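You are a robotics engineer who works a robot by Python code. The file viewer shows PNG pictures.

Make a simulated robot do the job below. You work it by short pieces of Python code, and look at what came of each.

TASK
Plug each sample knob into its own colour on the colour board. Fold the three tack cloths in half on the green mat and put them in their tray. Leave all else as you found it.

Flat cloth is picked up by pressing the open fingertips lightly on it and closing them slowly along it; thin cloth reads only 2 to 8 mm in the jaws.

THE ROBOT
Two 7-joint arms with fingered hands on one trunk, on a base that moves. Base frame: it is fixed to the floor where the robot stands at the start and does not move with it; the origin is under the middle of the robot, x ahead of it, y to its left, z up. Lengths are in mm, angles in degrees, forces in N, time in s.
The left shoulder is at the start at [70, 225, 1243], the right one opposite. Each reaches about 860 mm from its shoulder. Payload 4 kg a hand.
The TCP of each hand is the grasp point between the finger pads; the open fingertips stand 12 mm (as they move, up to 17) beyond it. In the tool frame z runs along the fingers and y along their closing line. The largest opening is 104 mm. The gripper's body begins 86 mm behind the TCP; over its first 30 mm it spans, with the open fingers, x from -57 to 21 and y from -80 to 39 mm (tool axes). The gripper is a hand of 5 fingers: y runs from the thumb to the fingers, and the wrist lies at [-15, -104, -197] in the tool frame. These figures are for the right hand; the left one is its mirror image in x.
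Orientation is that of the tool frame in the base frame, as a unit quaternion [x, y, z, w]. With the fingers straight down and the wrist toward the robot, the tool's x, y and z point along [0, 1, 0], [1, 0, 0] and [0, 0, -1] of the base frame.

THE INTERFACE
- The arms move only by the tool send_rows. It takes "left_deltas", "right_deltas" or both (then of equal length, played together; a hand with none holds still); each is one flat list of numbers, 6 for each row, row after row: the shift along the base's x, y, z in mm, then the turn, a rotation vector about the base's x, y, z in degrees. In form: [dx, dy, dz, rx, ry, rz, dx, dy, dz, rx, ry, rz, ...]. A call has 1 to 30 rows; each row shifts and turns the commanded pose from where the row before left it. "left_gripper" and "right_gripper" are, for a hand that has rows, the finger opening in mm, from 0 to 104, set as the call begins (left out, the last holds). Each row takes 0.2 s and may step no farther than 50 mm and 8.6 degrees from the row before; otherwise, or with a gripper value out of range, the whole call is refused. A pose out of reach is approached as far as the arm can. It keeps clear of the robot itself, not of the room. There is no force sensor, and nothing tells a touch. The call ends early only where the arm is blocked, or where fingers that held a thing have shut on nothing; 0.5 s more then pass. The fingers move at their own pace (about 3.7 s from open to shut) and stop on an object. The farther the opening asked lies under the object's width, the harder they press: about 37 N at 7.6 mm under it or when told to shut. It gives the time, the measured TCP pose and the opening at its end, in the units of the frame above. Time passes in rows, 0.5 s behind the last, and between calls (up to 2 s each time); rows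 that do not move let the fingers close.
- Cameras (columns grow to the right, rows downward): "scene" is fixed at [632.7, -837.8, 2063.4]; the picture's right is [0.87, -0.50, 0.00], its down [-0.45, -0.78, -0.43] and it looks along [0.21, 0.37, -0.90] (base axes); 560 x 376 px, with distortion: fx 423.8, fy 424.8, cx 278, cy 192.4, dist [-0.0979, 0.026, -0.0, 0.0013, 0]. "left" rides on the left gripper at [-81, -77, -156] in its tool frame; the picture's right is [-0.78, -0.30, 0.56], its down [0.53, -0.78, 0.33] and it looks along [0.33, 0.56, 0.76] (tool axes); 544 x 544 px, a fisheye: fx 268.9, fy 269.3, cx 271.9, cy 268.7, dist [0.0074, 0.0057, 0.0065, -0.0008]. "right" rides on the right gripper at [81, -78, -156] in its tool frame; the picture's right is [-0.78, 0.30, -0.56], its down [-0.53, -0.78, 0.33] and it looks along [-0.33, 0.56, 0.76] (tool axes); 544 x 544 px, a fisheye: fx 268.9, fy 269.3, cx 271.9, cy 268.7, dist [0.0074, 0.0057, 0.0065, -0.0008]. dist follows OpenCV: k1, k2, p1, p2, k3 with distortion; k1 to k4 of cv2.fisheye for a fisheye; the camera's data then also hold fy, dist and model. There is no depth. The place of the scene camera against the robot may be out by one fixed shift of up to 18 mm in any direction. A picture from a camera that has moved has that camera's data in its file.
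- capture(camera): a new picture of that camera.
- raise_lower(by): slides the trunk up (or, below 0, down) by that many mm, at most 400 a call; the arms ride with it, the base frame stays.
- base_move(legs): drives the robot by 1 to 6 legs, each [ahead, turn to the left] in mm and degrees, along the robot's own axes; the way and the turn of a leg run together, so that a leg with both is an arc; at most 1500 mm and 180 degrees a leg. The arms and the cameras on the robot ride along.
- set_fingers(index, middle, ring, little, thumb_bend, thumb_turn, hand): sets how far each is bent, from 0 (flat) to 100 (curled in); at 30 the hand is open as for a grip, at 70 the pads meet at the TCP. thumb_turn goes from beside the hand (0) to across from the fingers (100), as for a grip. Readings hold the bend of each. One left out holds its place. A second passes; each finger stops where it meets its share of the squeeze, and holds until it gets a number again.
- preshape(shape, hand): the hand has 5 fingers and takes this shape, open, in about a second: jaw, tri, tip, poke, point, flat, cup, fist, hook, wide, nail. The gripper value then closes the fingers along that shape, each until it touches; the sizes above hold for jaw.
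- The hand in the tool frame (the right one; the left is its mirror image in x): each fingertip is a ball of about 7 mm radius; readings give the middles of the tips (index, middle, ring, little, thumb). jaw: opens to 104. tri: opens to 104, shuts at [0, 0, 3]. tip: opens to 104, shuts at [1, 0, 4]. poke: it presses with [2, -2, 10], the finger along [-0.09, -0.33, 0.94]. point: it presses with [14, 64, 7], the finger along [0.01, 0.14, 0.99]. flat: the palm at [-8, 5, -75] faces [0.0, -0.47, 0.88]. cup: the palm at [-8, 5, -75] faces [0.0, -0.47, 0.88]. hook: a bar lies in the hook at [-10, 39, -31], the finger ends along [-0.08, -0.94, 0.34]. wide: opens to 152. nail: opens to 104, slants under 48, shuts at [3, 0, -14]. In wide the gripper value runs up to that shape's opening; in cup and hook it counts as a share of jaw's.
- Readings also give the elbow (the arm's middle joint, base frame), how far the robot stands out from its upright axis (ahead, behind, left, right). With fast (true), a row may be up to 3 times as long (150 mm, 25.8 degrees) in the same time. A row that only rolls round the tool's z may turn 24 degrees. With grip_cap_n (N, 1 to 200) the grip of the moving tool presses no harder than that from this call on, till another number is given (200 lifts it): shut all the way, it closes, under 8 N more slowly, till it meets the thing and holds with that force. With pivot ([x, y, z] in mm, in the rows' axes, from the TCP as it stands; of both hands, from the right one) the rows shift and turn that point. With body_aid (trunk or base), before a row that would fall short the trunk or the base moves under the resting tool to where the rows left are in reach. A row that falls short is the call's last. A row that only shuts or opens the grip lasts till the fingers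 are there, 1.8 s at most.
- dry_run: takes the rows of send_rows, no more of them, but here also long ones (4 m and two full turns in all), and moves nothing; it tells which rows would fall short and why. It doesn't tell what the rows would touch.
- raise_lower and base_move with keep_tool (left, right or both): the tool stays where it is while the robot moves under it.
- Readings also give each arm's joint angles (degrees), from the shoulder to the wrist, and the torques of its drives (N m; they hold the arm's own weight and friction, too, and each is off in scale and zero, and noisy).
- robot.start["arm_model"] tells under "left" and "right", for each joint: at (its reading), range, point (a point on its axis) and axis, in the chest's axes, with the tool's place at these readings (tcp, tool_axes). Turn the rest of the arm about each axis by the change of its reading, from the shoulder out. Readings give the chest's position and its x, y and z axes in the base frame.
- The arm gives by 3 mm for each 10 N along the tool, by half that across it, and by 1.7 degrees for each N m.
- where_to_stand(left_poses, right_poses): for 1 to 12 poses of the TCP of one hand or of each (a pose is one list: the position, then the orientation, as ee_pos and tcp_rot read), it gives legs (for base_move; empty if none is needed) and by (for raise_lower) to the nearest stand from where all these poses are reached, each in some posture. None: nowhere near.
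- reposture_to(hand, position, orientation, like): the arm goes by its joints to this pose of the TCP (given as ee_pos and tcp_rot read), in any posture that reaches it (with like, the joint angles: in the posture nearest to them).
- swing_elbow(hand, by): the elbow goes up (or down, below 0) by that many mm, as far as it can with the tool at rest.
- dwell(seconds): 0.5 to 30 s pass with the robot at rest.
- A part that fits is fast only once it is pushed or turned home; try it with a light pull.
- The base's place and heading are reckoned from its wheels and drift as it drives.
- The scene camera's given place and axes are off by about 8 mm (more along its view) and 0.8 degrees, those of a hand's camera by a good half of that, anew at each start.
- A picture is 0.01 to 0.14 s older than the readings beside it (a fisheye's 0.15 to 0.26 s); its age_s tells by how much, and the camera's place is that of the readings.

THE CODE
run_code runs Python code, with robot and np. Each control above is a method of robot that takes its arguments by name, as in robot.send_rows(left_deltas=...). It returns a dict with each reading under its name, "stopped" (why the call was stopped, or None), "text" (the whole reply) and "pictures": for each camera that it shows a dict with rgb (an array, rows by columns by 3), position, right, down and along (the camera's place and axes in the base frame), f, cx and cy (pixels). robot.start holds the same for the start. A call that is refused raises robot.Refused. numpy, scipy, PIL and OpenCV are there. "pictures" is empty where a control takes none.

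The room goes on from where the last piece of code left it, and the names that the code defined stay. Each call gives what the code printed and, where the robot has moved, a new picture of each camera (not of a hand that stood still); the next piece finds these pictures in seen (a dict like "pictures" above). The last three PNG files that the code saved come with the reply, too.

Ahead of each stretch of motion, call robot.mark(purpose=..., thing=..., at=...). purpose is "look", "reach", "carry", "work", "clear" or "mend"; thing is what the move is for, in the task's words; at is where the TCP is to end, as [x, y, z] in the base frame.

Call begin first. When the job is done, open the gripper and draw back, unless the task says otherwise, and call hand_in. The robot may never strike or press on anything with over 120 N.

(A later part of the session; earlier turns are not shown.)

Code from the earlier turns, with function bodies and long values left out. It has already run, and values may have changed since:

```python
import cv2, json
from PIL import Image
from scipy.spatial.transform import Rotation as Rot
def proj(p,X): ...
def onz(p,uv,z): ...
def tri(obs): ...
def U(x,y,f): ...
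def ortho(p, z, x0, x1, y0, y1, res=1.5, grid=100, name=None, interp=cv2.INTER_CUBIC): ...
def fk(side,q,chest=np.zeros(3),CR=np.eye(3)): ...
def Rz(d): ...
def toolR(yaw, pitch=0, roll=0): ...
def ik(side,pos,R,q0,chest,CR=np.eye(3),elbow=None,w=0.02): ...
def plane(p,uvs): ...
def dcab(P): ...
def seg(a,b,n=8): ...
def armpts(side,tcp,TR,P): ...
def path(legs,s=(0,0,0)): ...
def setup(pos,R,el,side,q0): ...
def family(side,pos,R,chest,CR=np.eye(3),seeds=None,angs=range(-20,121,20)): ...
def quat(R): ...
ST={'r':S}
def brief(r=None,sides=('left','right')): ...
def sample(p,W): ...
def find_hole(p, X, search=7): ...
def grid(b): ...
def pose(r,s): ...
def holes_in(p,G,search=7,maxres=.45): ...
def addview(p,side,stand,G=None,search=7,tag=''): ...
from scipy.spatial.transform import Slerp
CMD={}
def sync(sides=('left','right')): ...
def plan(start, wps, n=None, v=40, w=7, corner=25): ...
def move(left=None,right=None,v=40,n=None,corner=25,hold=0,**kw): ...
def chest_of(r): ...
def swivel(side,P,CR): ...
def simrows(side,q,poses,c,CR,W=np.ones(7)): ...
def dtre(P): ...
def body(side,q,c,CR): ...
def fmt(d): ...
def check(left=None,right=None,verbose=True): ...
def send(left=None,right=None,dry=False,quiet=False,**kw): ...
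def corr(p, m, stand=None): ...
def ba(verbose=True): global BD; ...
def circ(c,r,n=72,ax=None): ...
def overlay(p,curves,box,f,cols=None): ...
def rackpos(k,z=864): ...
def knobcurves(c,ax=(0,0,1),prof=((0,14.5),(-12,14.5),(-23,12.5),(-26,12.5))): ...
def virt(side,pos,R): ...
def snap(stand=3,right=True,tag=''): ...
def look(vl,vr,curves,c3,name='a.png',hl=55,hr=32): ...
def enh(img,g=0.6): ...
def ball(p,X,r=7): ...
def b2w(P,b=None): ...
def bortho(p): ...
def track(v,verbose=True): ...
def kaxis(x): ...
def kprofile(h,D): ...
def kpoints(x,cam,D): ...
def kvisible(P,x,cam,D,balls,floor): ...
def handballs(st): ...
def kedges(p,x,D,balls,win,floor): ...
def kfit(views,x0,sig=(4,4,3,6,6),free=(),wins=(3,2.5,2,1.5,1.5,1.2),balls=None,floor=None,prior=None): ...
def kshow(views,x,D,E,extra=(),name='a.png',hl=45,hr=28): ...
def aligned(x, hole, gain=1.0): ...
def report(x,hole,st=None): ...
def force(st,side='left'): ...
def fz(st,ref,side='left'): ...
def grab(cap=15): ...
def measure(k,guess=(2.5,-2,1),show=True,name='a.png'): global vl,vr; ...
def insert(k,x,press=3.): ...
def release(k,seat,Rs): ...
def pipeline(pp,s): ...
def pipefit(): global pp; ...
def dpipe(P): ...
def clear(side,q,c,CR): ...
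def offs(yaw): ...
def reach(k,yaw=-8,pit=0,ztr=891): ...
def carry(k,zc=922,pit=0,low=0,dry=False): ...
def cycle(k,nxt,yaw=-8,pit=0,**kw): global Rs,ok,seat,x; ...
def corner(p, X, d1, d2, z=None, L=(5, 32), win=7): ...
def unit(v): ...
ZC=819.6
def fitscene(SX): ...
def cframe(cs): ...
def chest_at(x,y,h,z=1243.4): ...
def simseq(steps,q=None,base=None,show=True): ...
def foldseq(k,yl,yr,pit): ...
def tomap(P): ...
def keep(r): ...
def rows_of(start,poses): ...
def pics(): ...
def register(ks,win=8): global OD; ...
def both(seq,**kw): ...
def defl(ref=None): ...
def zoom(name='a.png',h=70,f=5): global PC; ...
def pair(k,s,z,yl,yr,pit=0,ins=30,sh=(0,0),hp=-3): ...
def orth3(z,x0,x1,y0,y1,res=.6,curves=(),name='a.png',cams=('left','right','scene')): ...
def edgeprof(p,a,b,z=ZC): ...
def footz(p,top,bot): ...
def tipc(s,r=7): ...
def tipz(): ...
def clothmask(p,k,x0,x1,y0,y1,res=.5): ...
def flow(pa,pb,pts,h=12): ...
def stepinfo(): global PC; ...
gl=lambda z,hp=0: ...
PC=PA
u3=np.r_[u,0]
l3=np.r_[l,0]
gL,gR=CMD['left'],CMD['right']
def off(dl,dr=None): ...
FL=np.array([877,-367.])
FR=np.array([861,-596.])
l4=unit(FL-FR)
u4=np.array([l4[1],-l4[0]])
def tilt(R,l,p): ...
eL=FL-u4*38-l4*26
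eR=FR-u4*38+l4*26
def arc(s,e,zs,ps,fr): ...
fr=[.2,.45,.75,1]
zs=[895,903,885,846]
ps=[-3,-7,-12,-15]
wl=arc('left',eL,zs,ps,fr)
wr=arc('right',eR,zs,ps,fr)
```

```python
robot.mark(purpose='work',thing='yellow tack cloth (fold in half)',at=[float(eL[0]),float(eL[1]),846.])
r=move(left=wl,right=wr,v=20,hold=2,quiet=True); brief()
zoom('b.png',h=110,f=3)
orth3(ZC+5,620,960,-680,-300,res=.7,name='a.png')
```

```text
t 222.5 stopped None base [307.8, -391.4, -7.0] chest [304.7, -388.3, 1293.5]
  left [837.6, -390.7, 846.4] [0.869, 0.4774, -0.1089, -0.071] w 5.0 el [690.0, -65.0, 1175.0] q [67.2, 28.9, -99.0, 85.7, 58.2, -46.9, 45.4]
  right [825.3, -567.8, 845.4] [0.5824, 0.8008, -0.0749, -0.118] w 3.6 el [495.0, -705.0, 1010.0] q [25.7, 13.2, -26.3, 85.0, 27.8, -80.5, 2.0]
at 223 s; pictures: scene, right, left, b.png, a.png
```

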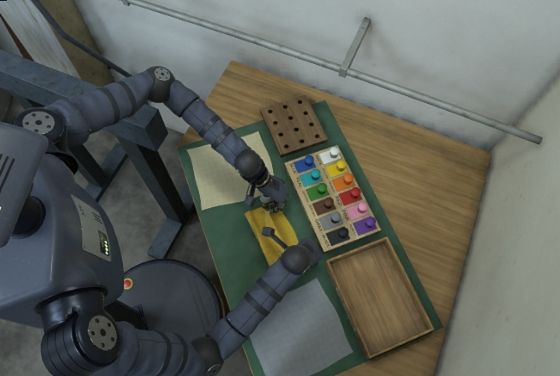

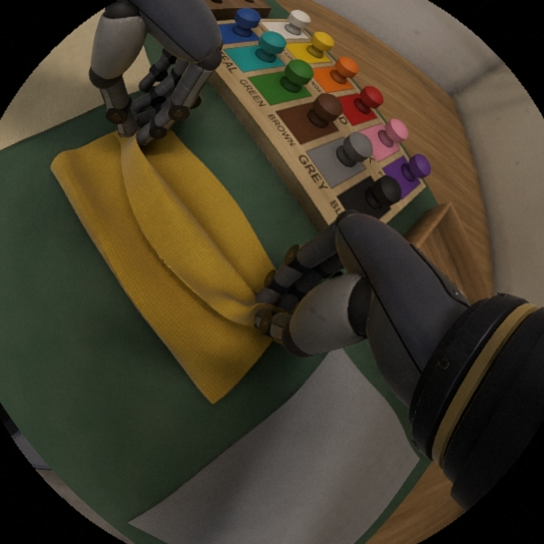

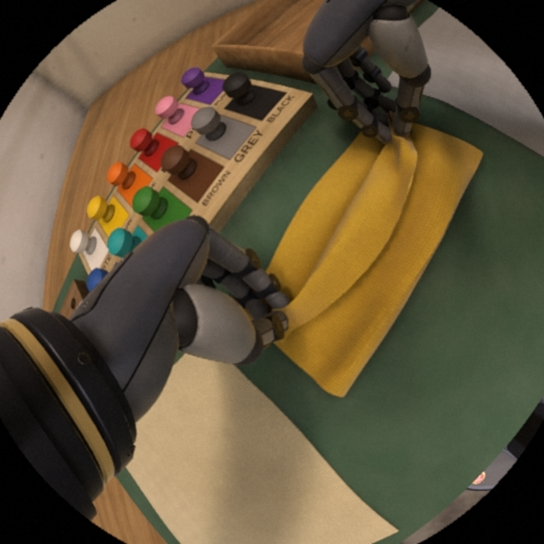

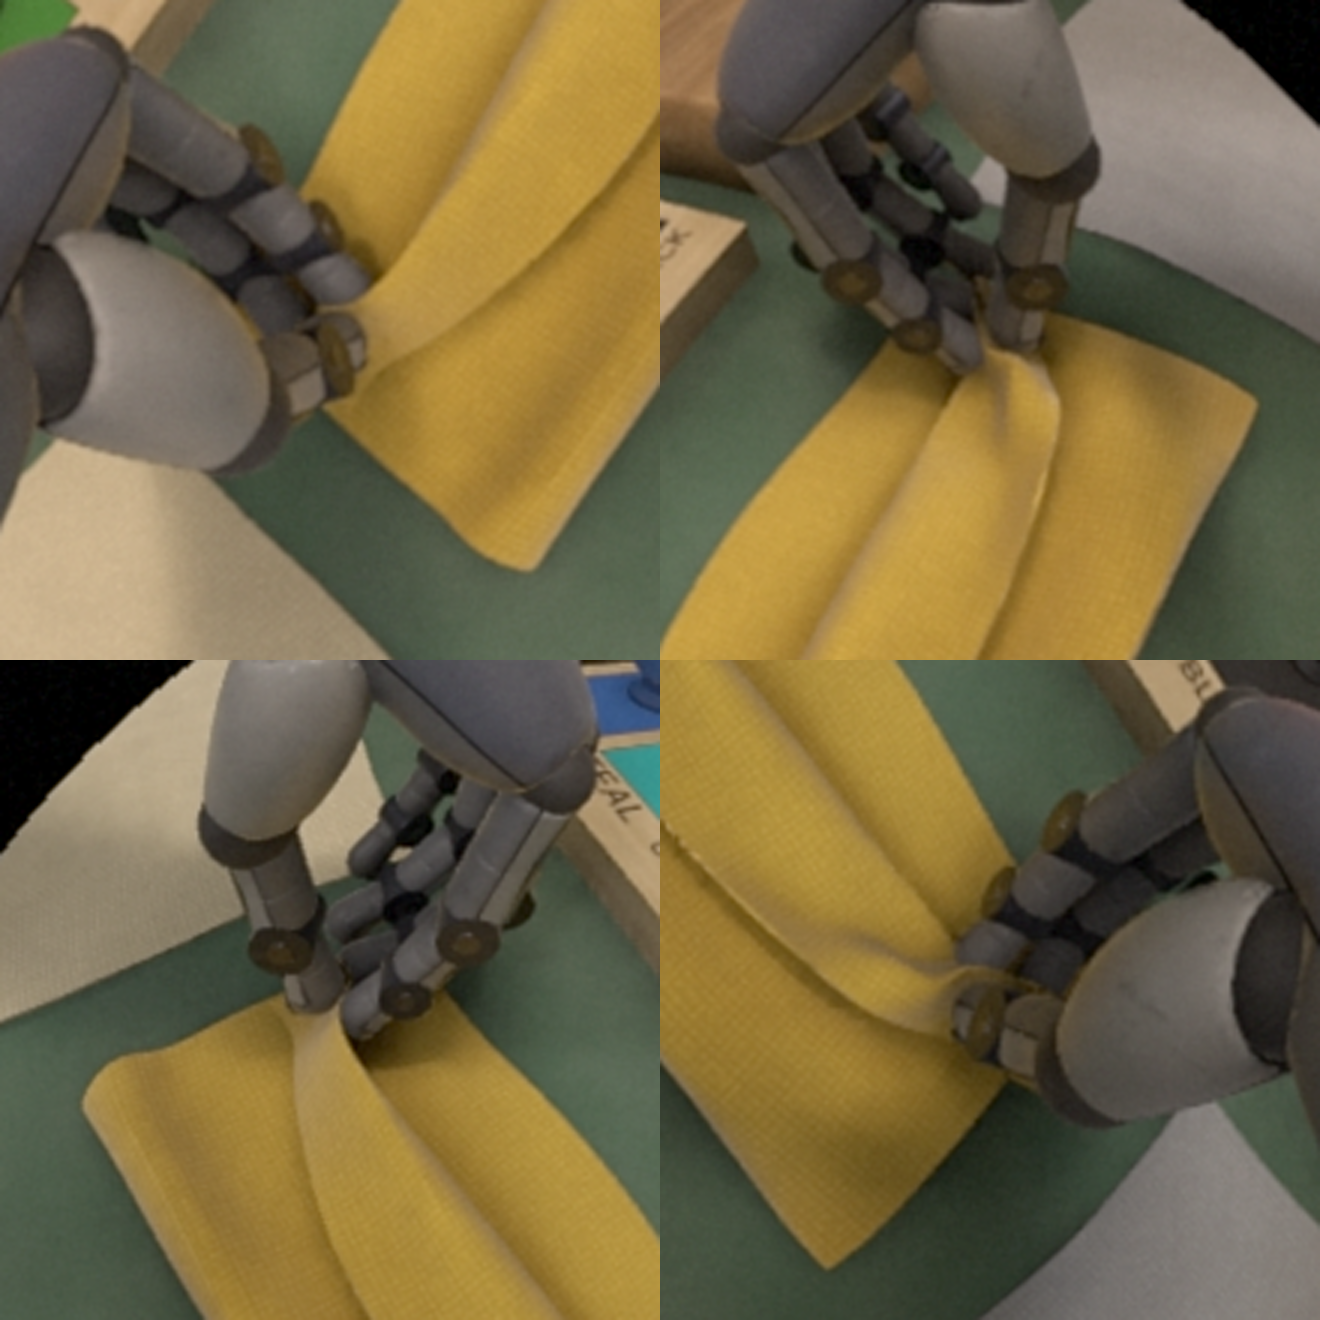

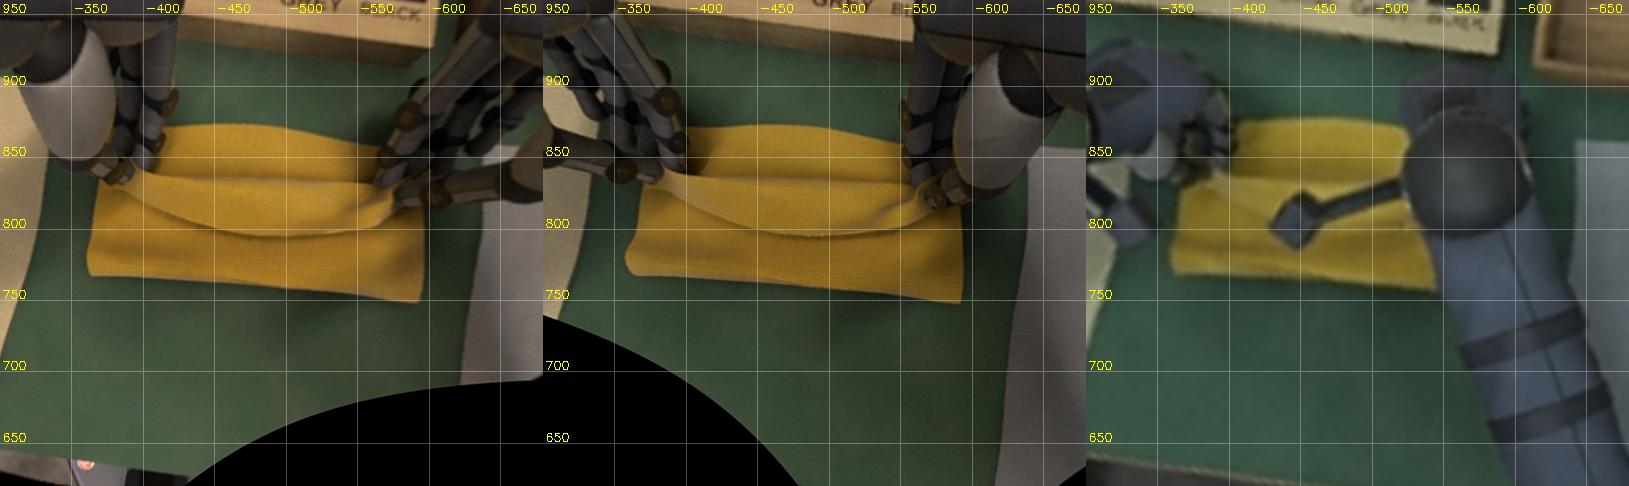

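```python
def shift(s,d,p=0): P,R=CMD[s]; return (P+np.array(d,float),tilt(R,l4,p))
U4=np.r_[u4,0]; L4=np.r_[l4,0]
r=move(left=[shift('left',-U4*19+L4*2+[0,0,-2],6)],right=[shift('right',-U4*14-L4*2+[0,0,-2],6)],n=3,hold=1,quiet=True); brief()
PC=pics(); orth3(ZC+5,620,960,-680,-300,res=.7,name='a.png')
```

```text
t 223.7 stopped None base [307.8, -391.4, -7.0] chest [305.0, -388.6, 1293.5]
  left [819.4, -387.8, 844.0] [0.8733, 0.4806, -0.066, -0.044] w 4.7 el [678.0, -48.0, 1166.0] q [64.5, 32.0, -99.0, 94.1, 42.9, -47.8, 56.0]
  right [811.1, -568.3, 844.0] [0.5896, 0.803, -0.048, -0.073] w 3.6 el [462.0, -713.0, 998.0] q [19.7, 15.3, -26.2, 93.0, 24.4, -76.2, 3.8]
at 224 s; pictures: scene, right, left, a.png
```

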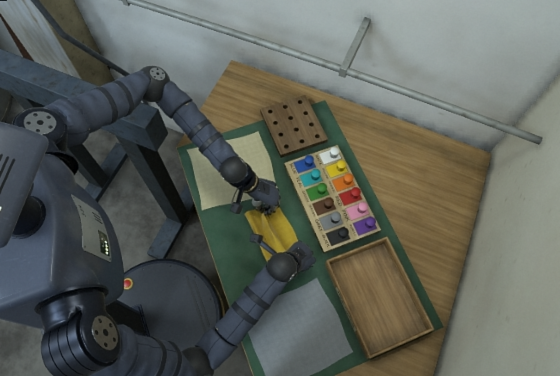

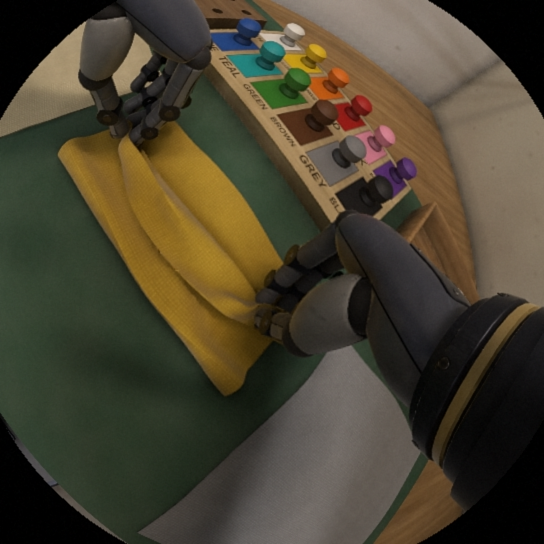

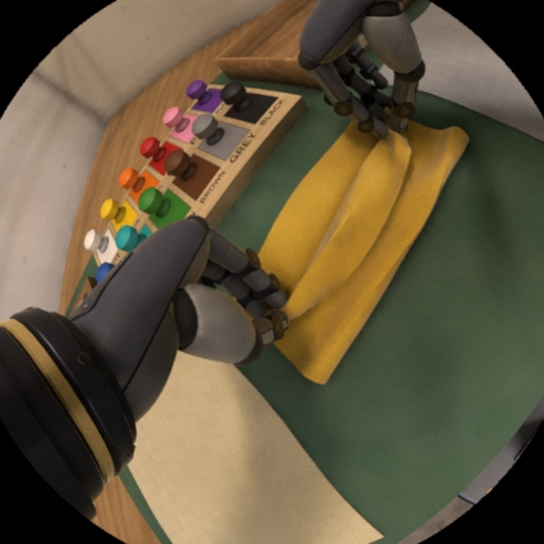

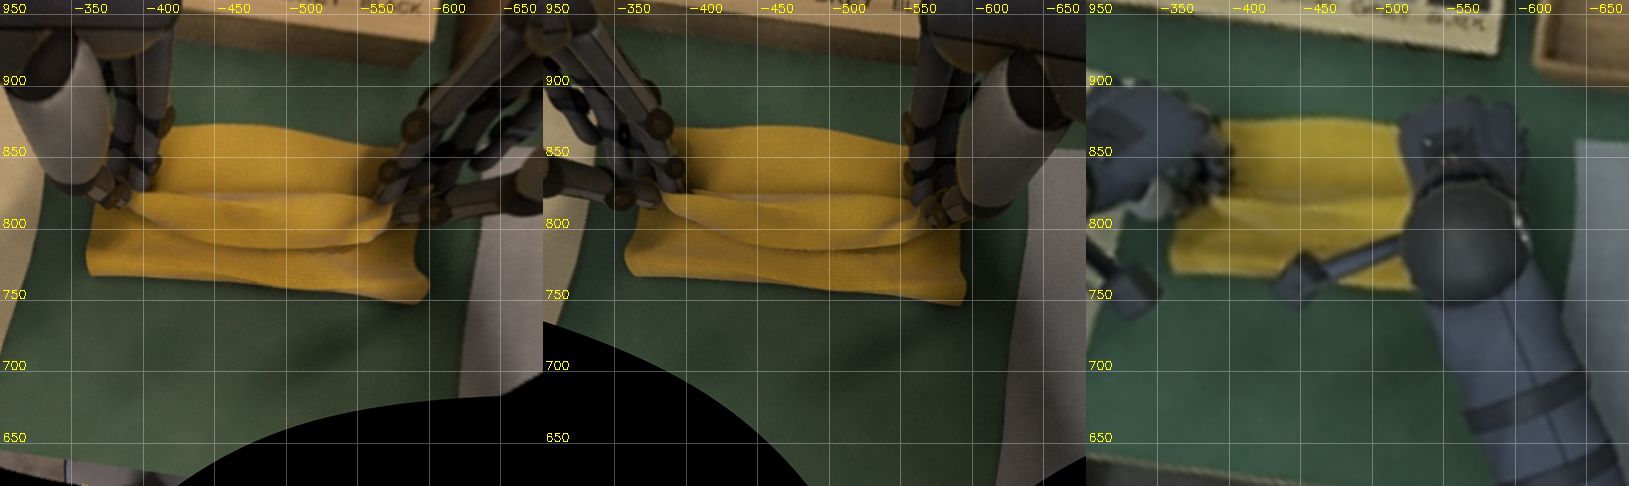

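```python
robot.mark(purpose='clear',thing='yellow tack cloth',at=[float(v) for v in CMD['left'][0]+U4*10+[0,0,3]])
r=move(left=[shift('left',U4*6+[0,0,3],4)],right=[shift('right',U4*6+[0,0,3],4)],n=4,hold=4,lg=40,rg=40,quiet=True); brief()
zoom('b.png',h=110,f=3); orth3(ZC+5,620,960,-680,-300,res=.7,name='a.png')
```

```text
t 225.3 stopped None base [307.8, -391.4, -7.0] chest [304.8, -388.5, 1293.5]
  left [824.9, -387.8, 846.9] [0.8753, 0.4816, -0.037, -0.024] w 37.8 el [675.0, -44.0, 1162.0] q [63.3, 32.7, -98.3, 95.7, 36.4, -48.2, 58.9]
  right [817.3, -569.2, 846.3] [0.5885, 0.8068, -0.031, -0.043] w 40.0 el [455.0, -715.0, 996.0] q [18.5, 15.9, -26.3, 94.5, 22.7, -72.6, 3.4]
at 225 s; pictures: scene, right, left, b.png, a.png
```

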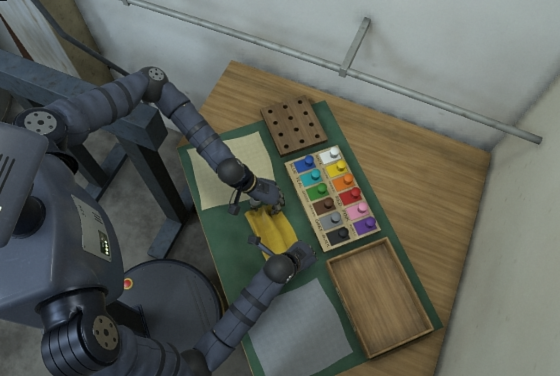

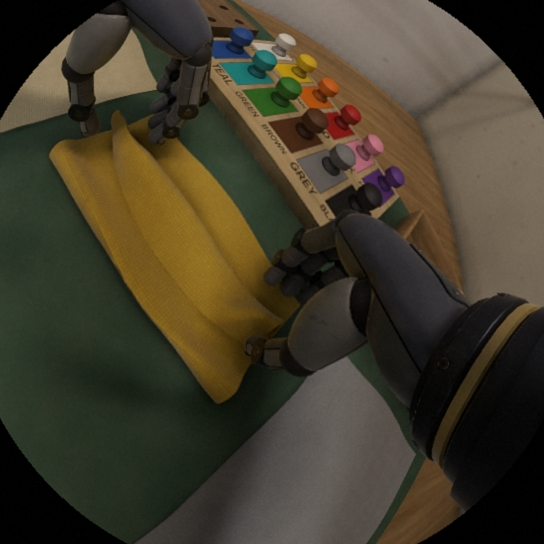

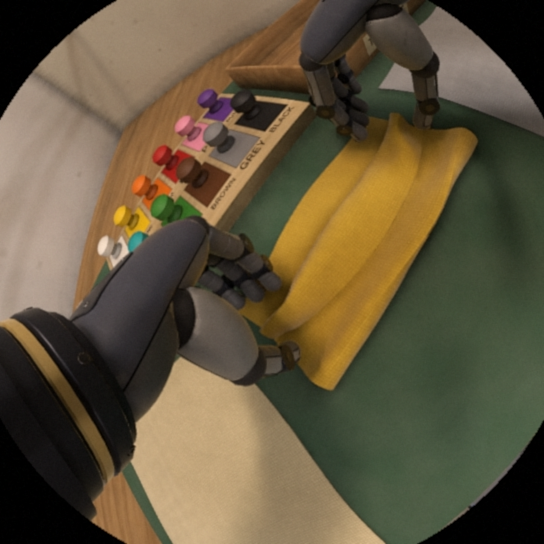

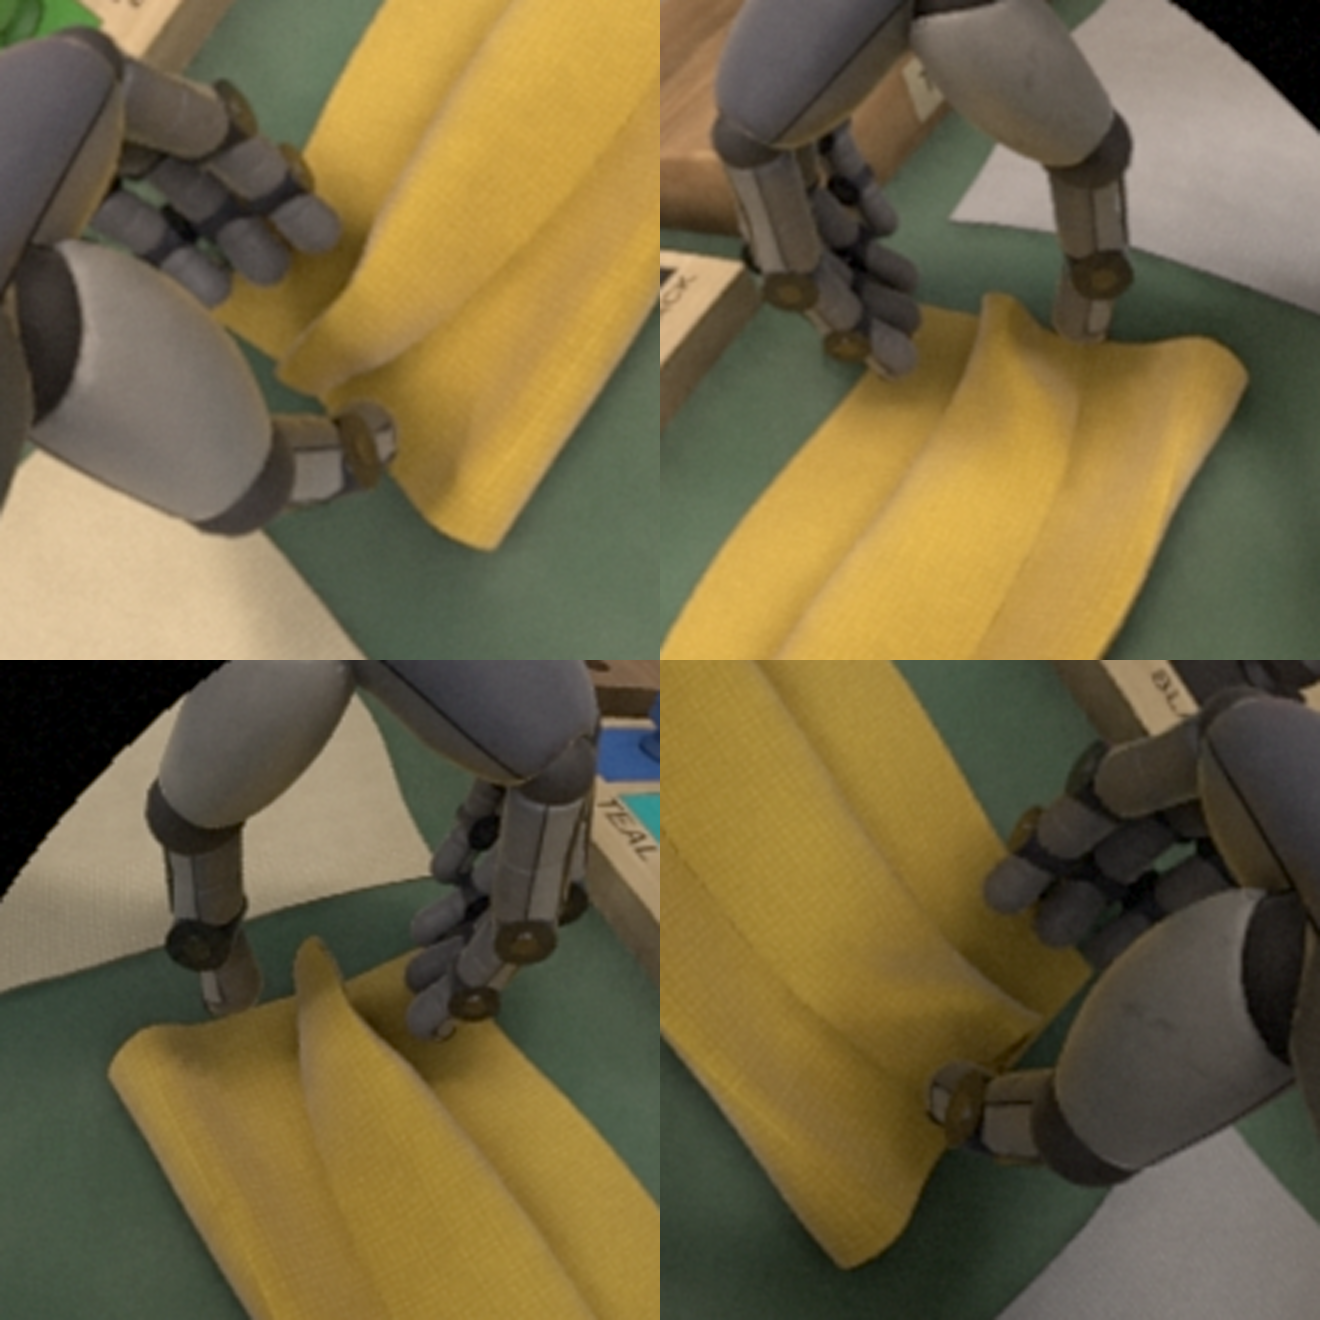

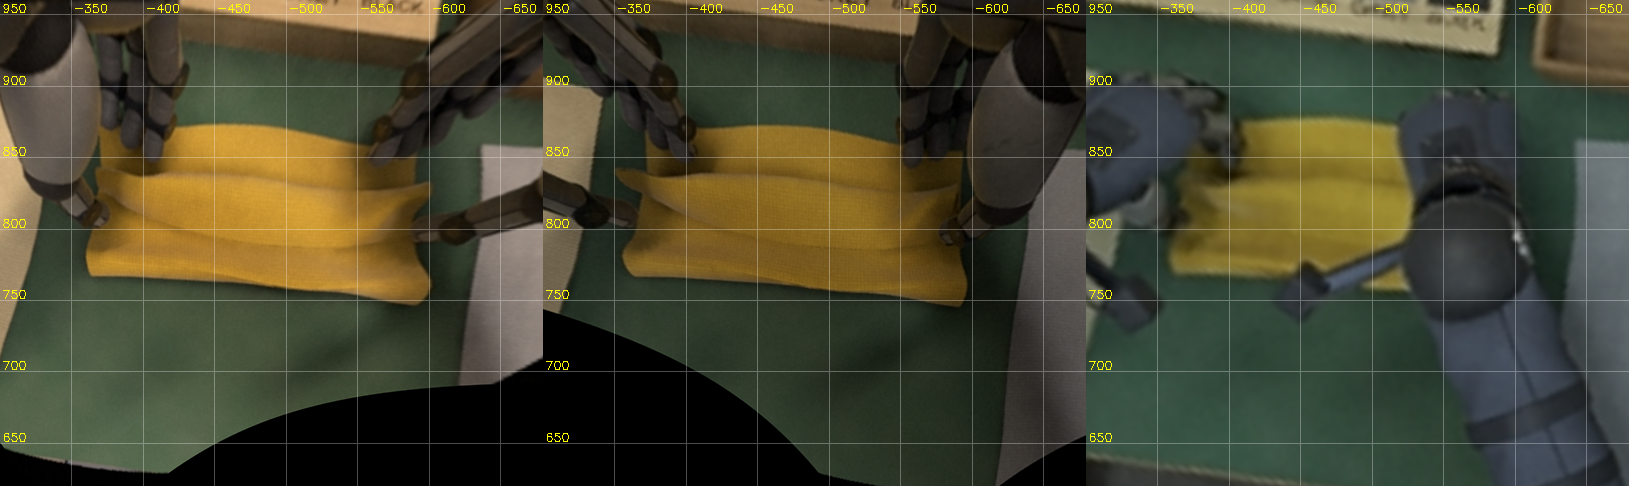

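```python
def avgpics(n=6):
    o=pics(); acc={s:o[s]['rgb'].astype(np.float32) for s in o}
    for i in range(n-1):
        for s in o: acc[s]+=robot.capture(camera=s)['pictures'][s]['rgb']
    for s in o: o[s]=dict(o[s]); o[s]['f32']=acc[s]/n; o[s]['rgb']=np.clip(acc[s]/n,0,255).astype(np.uint8)
    return o
PC=avgpics(6)
def sweep(x0,x1,y0,y1,zs,res=.5,win=17,cams=('left','right')):
    xs=np.arange(x1,x0,-res); ys=np.arange(y1,y0,-res); X,Y=np.meshgrid(xs,ys,indexing='ij'); sc=[]
    G={s:np.log(PC[s]['f32'][...,:2].sum(2)+10).astype(np.float32) for s in cams}
    G={s:g-cv2.GaussianBlur(g,(0,0),2.0) for s,g in G.items()}
    for z in zs:
        I=[]
        for s in cams:
            uv=proj(PC[s],np.c_[X.ravel(),Y.ravel(),np.full(X.size,z)]).astype(np.float32).reshape(*X.shape,2)
            I.append(cv2.remap(G[s],uv[...,0],uv[...,1],cv2.INTER_CUBIC))
        b=lambda a:cv2.GaussianBlur(a,(0,0),win/2.5)
        sc.append(b(I[0]*I[1])/np.sqrt(b(I[0]**2)*b(I[1]**2)+1e-12))
    return xs,ys,np.array(sc)
zs=np.arange(816,852,.5); xs,ys,sc=sweep(735,890,-610,-350,zs)
Z=zs[sc.argmax(0)]; im=cv2.applyColorMap(np.clip((Z-816)/36*255,0,255).astype(np.uint8),cv2.COLORMAP_TURBO)[...,::-1].copy(); im[sc.max(0)<.35]//=3
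Image.fromarray(cv2.resize(im,None,fx=2,fy=2,interpolation=cv2.INTER_NEAREST)).save('a.png')
ims=[]
for y in(-395,-430,-480,-530,-562):
    j=np.argmin(abs(ys-y)); a=np.clip(sc[::-1,::-1,j-8:j+8].mean(2),0,1); ims.append(cv2.resize((a*255).astype(np.uint8),None,fx=3,fy=3)); ims.append(np.full((4,ims[0].shape[1]),255,np.uint8))
Image.fromarray(np.vstack(ims)).save('b.png')
for s in('left','right'):
    t,R=pose(ST['r'],s); print(s,[(t+R@np.array(f)).round().tolist() for f in ST['r'][s+'_fingertips']])
```

```text
left [[844.0, -407.0, 841.0], [853.0, -393.0, 841.0], [863.0, -379.0, 843.0], [874.0, -367.0, 856.0], [801.0, -373.0, 847.0]]
right [[840.0, -555.0, 840.0], [845.0, -571.0, 840.0], [851.0, -588.0, 842.0], [860.0, -600.0, 854.0], [790.0, -578.0, 846.0]]
at 225 s; pictures: a.png, b.png
```

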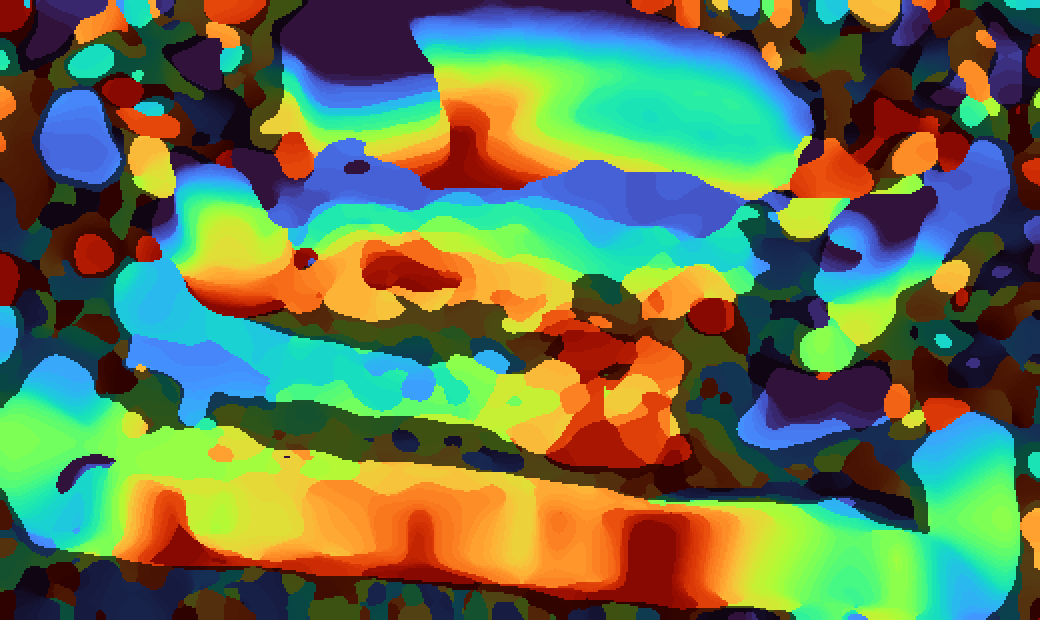

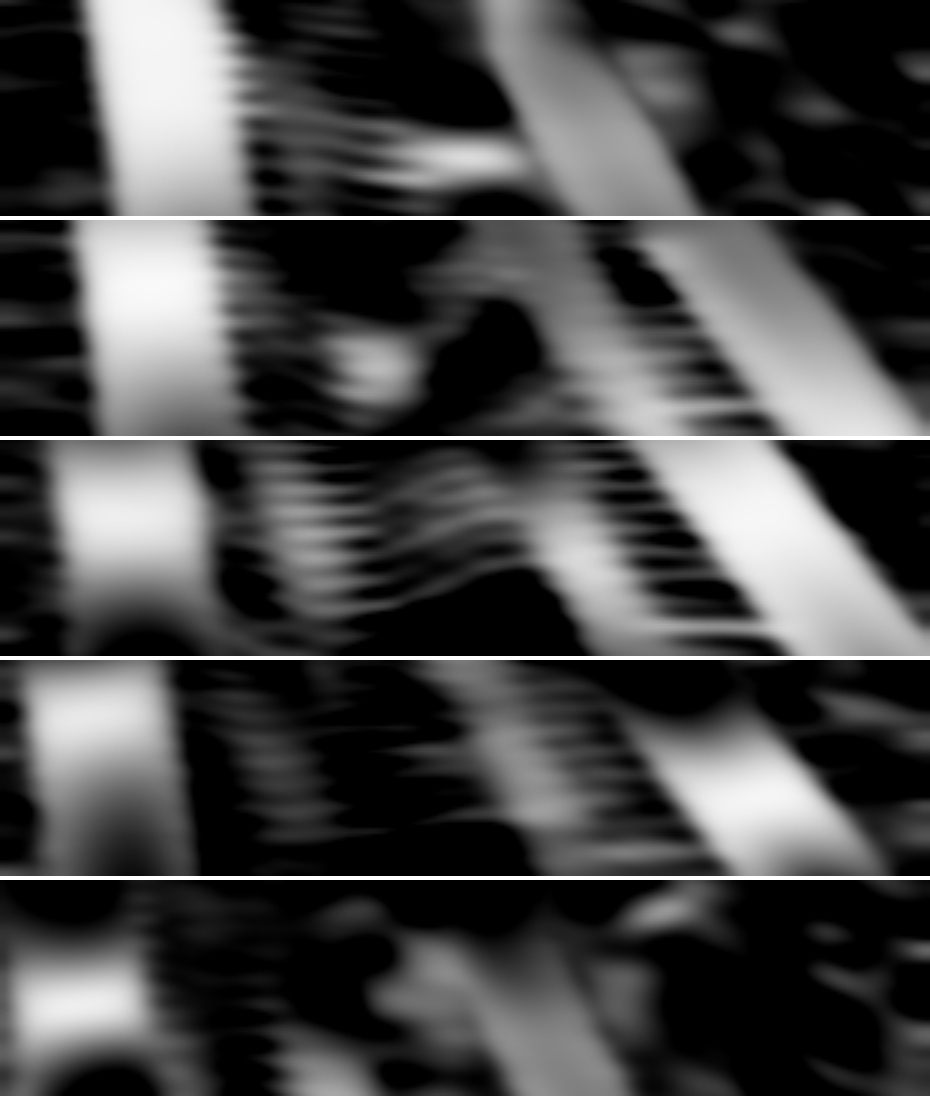

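```python
for s in('left','right'): print(s,ST['r'][s+'_fingertips'])
hl=np.degrees(np.arctan2(u4[1],u4[0]))
RS={'left':tilt(toolR(-27,0),l4,18),'right':tilt(toolR(16,0),l4,18)}
def thumbpose(s,X,R,th): return (np.array(X,float)-R@np.array(th,float),R)
th0=[0,-43,0]
sL=np.array([797,-392,840.]); sR=np.array([778,-562,841.])
wl=[thumbpose('left',[799,-380,850],tilt(toolR(-30,0),l4,8),[0,-35,-1]),thumbpose('left',sL,RS['left'],th0)]
wr=[thumbpose('right',[785,-572,850],tilt(toolR(17,0),l4,8),[0,-35,-1]),thumbpose('right',sR,RS['right'],th0)]
print(wl[-1][0],wr[-1][0])
move(left=wl,right=wr,n=6,hold=1,dry=True)
```

```text
left [[-5.7, 26.7, 4.1], [10.4, 27.0, 3.7], [27.9, 27.4, 0.5], [43.5, 29.5, -12.9], [-0.6, -27.9, 2.2]]
right [[5.9, 26.5, 3.6], [-10.8, 26.7, 3.7], [-27.9, 27.0, 0.9], [-42.1, 30.2, -12.3], [0.1, -28.2, 3.6]]
[ 833.4 -411.4  852.2] [ 817.4 -550.   853.5]
left tre 70 pipe 183 cab 423 wall 369 table 58 lim 43 | el [ 647.6  -54.5 1108.3] sw 79
right tre 430 pipe 443 cab 87 wall 403 table 57 lim 38 | el [ 377.5 -701.   974.4] sw 20
arms -10
[('arms', -10)] every row is in reach
at 225 s; pictures: scene
```

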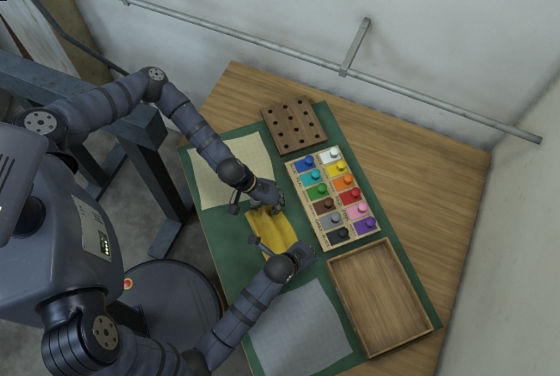

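```python
for ti,dy,w in [(25,3,56),(30,3,56),(33,3,56),(36,3,56),(30,6,56),(33,6,70)]:
    RS={'left':tilt(toolR(hl-ti,0),l4,18),'right':tilt(toolR(hl+ti,0),l4,18)}; th0=[0,-(w/2+8),2.5]
    a=thumbpose('left',sL+L4*dy,RS['left'],th0); b=thumbpose('right',sR-L4*dy,RS['right'],th0)
    res=check(plan(CMD['left'],[a],4),plan(CMD['right'],[b],4),verbose=False); print(ti,dy,w,round(res['arms']),{s:{k:round(v) for k,v in res[s].items()} for s in('left','right')})
```

```text
25 3 56 10 {'left': {'tre': 70, 'pipe': 185, 'cab': 428, 'wall': 371, 'table': 58, 'lim': 42}, 'right': {'tre': 440, 'pipe': 447, 'cab': 88, 'wall': 407, 'table': 58, 'lim': 39}}
30 3 56 24 {'left': {'tre': 74, 'pipe': 184, 'cab': 433, 'wall': 370, 'table': 58, 'lim': 42}, 'right': {'tre': 446, 'pipe': 445, 'cab': 87, 'wall': 409, 'table': 58, 'lim': 39}}
33 3 56 33 {'left': {'tre': 77, 'pipe': 184, 'cab': 436, 'wall': 370, 'table': 58, 'lim': 42}, 'right': {'tre': 450, 'pipe': 443, 'cab': 86, 'wall': 410, 'table': 58, 'lim': 39}}
36 3 56 39 {'left': {'tre': 80, 'pipe': 184, 'cab': 440, 'wall': 370, 'table': 58, 'lim': 42}, 'right': {'tre': 453, 'pipe': 442, 'cab': 85, 'wall': 410, 'table': 58, 'lim': 40}}
30 6 56 30 {'left': {'tre': 74, 'pipe': 184, 'cab': 436, 'wall': 370, 'table': 58, 'lim': 41}, 'right': {'tre': 449, 'pipe': 446, 'cab': 86, 'wall': 408, 'table': 58, 'lim': 39}}
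33 6 70 31 {'left': {'tre': 79, 'pipe': 184, 'cab': 437, 'wall': 370, 'table': 58, 'lim': 43}, 'right': {'tre': 450, 'pipe': 438, 'cab': 86, 'wall': 409, 'table': 58, 'lim': 40}}
at 225 s; pictures: none, as the robot has not moved
```

```python
RS={'left':tilt(toolR(hl-30,0),l4,18),'right':tilt(toolR(hl+30,0),l4,18)}; th0=[0,-38,2.5]
sL=np.array([798,-389,838.]); sR=np.array([779,-565,839.])
a=thumbpose('left',sL,RS['left'],th0); b=thumbpose('right',sR,RS['right'],th0)
robot.mark(purpose='mend',thing='yellow tack cloth (sweep the turned-back hem forward)',at=[float(v) for v in a[0]])
ma=((CMD['left'][0]+a[0])/2+[0,0,5],Slerp([0,1],Rot.from_matrix([CMD['left'][1],a[1]]))(.5).as_matrix()); mb=((CMD['right'][0]+b[0])/2+[0,0,5],Slerp([0,1],Rot.from_matrix([CMD['right'][1],b[1]]))(.5).as_matrix())
r=move(left=[ma,a],right=[mb,b],n=6,hold=1,lg=60,rg=60,quiet=True); brief()
def tipsw():
    for s in('left','right'):
        t,R=pose(ST['r'],s); print(s,[(t+R@np.array(f)).round(1).tolist() for f in ST['r'][s+'_fingertips']])
tipsw(); zoom('b.png',h=110,f=3)
```

```text
t 227.0 stopped None base [307.8, -391.4, -7.0] chest [304.8, -388.4, 1293.8]
  left [826.9, -410.2, 851.2] [0.8721, 0.4645, 0.1299, 0.0821] w 59.4 el [648.0, -45.0, 1116.0] q [52.8, 31.7, -96.3, 101.7, -4.0, -54.8, 74.2]
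  right [810.8, -547.8, 851.3] [0.5244, 0.8376, 0.0719, 0.135] w 58.7 el [385.0, -727.0, 983.0] q [6.0, 19.7, -28.7, 104.0, 12.9, -46.8, -1.6]
left [[854.2, -435.3, 856.6], [862.6, -421.5, 858.7], [871.1, -407.0, 865.3], [877.6, -395.9, 879.4], [797.6, -389.2, 838.0]]
right [[841.4, -526.9, 856.3], [847.7, -541.1, 858.7], [854.5, -556.5, 865.6], [858.9, -567.1, 879.1], [779.1, -564.5, 838.8]]
at 227 s; pictures: scene, right, left, b.png
```

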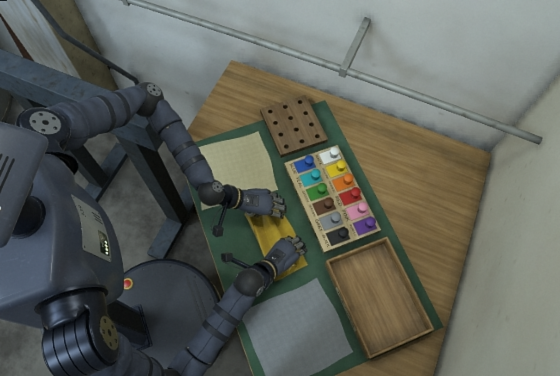

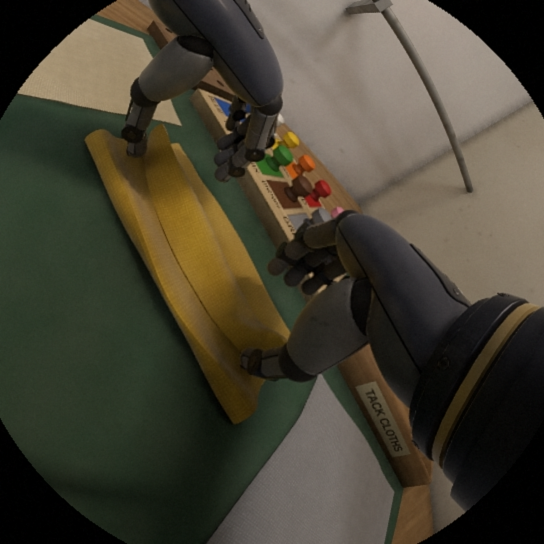

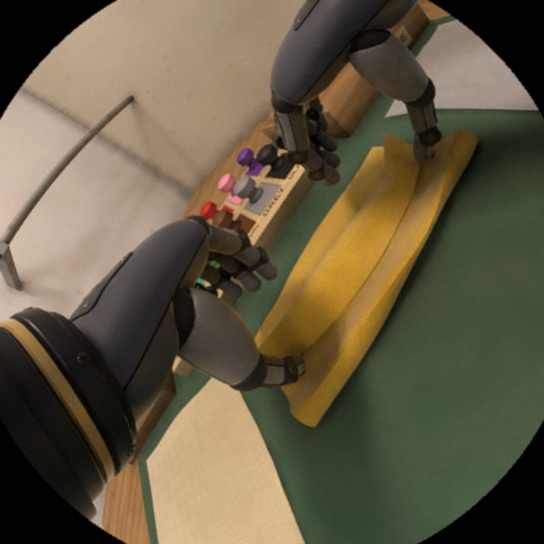

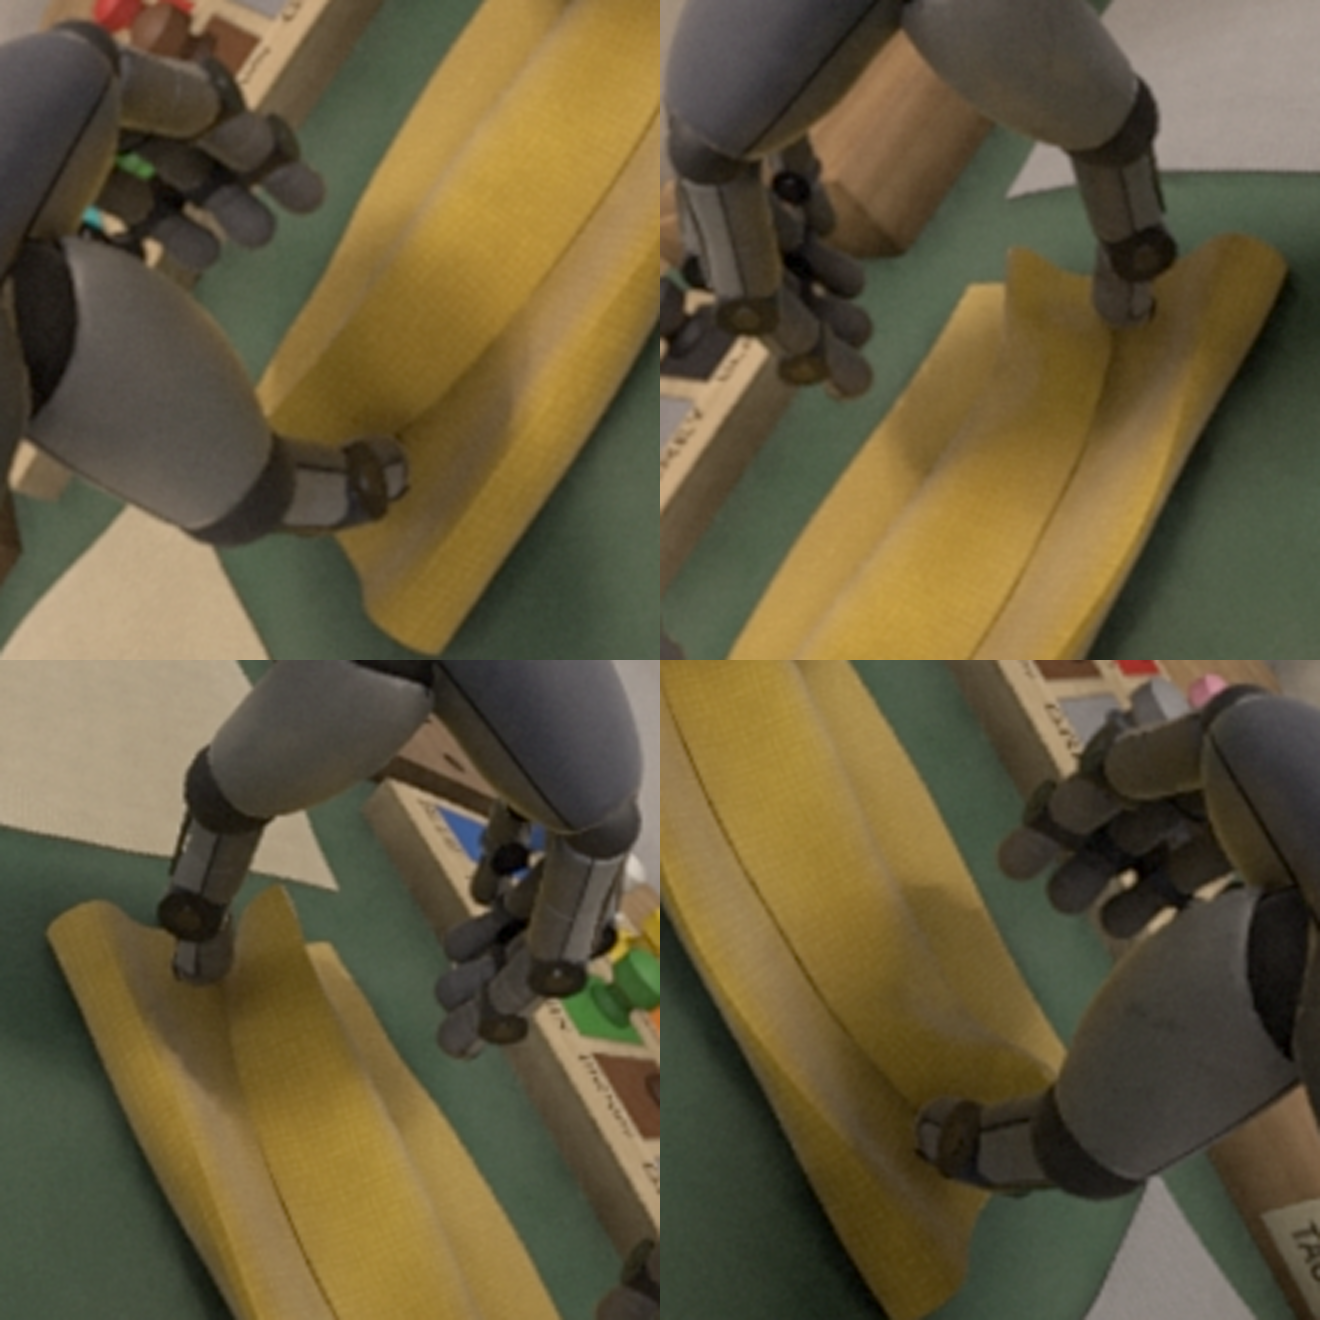

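```python
wl=[shift('left',U4*4+[0,0,-5.5]),shift('left',U4*48+L4*5+[0,0,-5.5])]
wr=[shift('right',U4*3+[0,0,-6.3]),shift('right',U4*48-L4*5+[0,0,-6.3])]
r=move(left=wl,right=wr,n=8,corner=3,hold=2,quiet=True); brief(); tipsw(); zoom('b.png',h=110,f=3); orth3(ZC+3,620,960,-680,-300,res=.7,name='a.png')
```

```text
t 229.2 stopped None base [307.8, -391.4, -7.0] chest [304.7, -388.5, 1293.3]
  left [875.9, -408.3, 845.1] [0.8721, 0.4645, 0.1309, 0.0811] w 59.4 el [660.0, -57.0, 1124.0] q [55.6, 29.7, -95.9, 92.2, 0.0, -47.2, 72.4]
  right [858.5, -556.6, 844.7] [0.5244, 0.8377, 0.0709, 0.135] w 59.0 el [427.0, -725.0, 990.0] q [13.7, 18.4, -29.8, 93.9, 17.3, -44.1, -4.2]
left [[903.3, -433.4, 850.5], [911.6, -419.6, 852.6], [920.1, -405.1, 859.2], [926.6, -394.1, 873.3], [846.6, -387.3, 832.0]]
right [[889.1, -535.7, 849.7], [895.4, -549.9, 852.1], [902.3, -565.3, 859.0], [906.6, -575.9, 872.5], [826.7, -573.3, 832.3]]
at 229 s; pictures: scene, right, left, b.png, a.png
```

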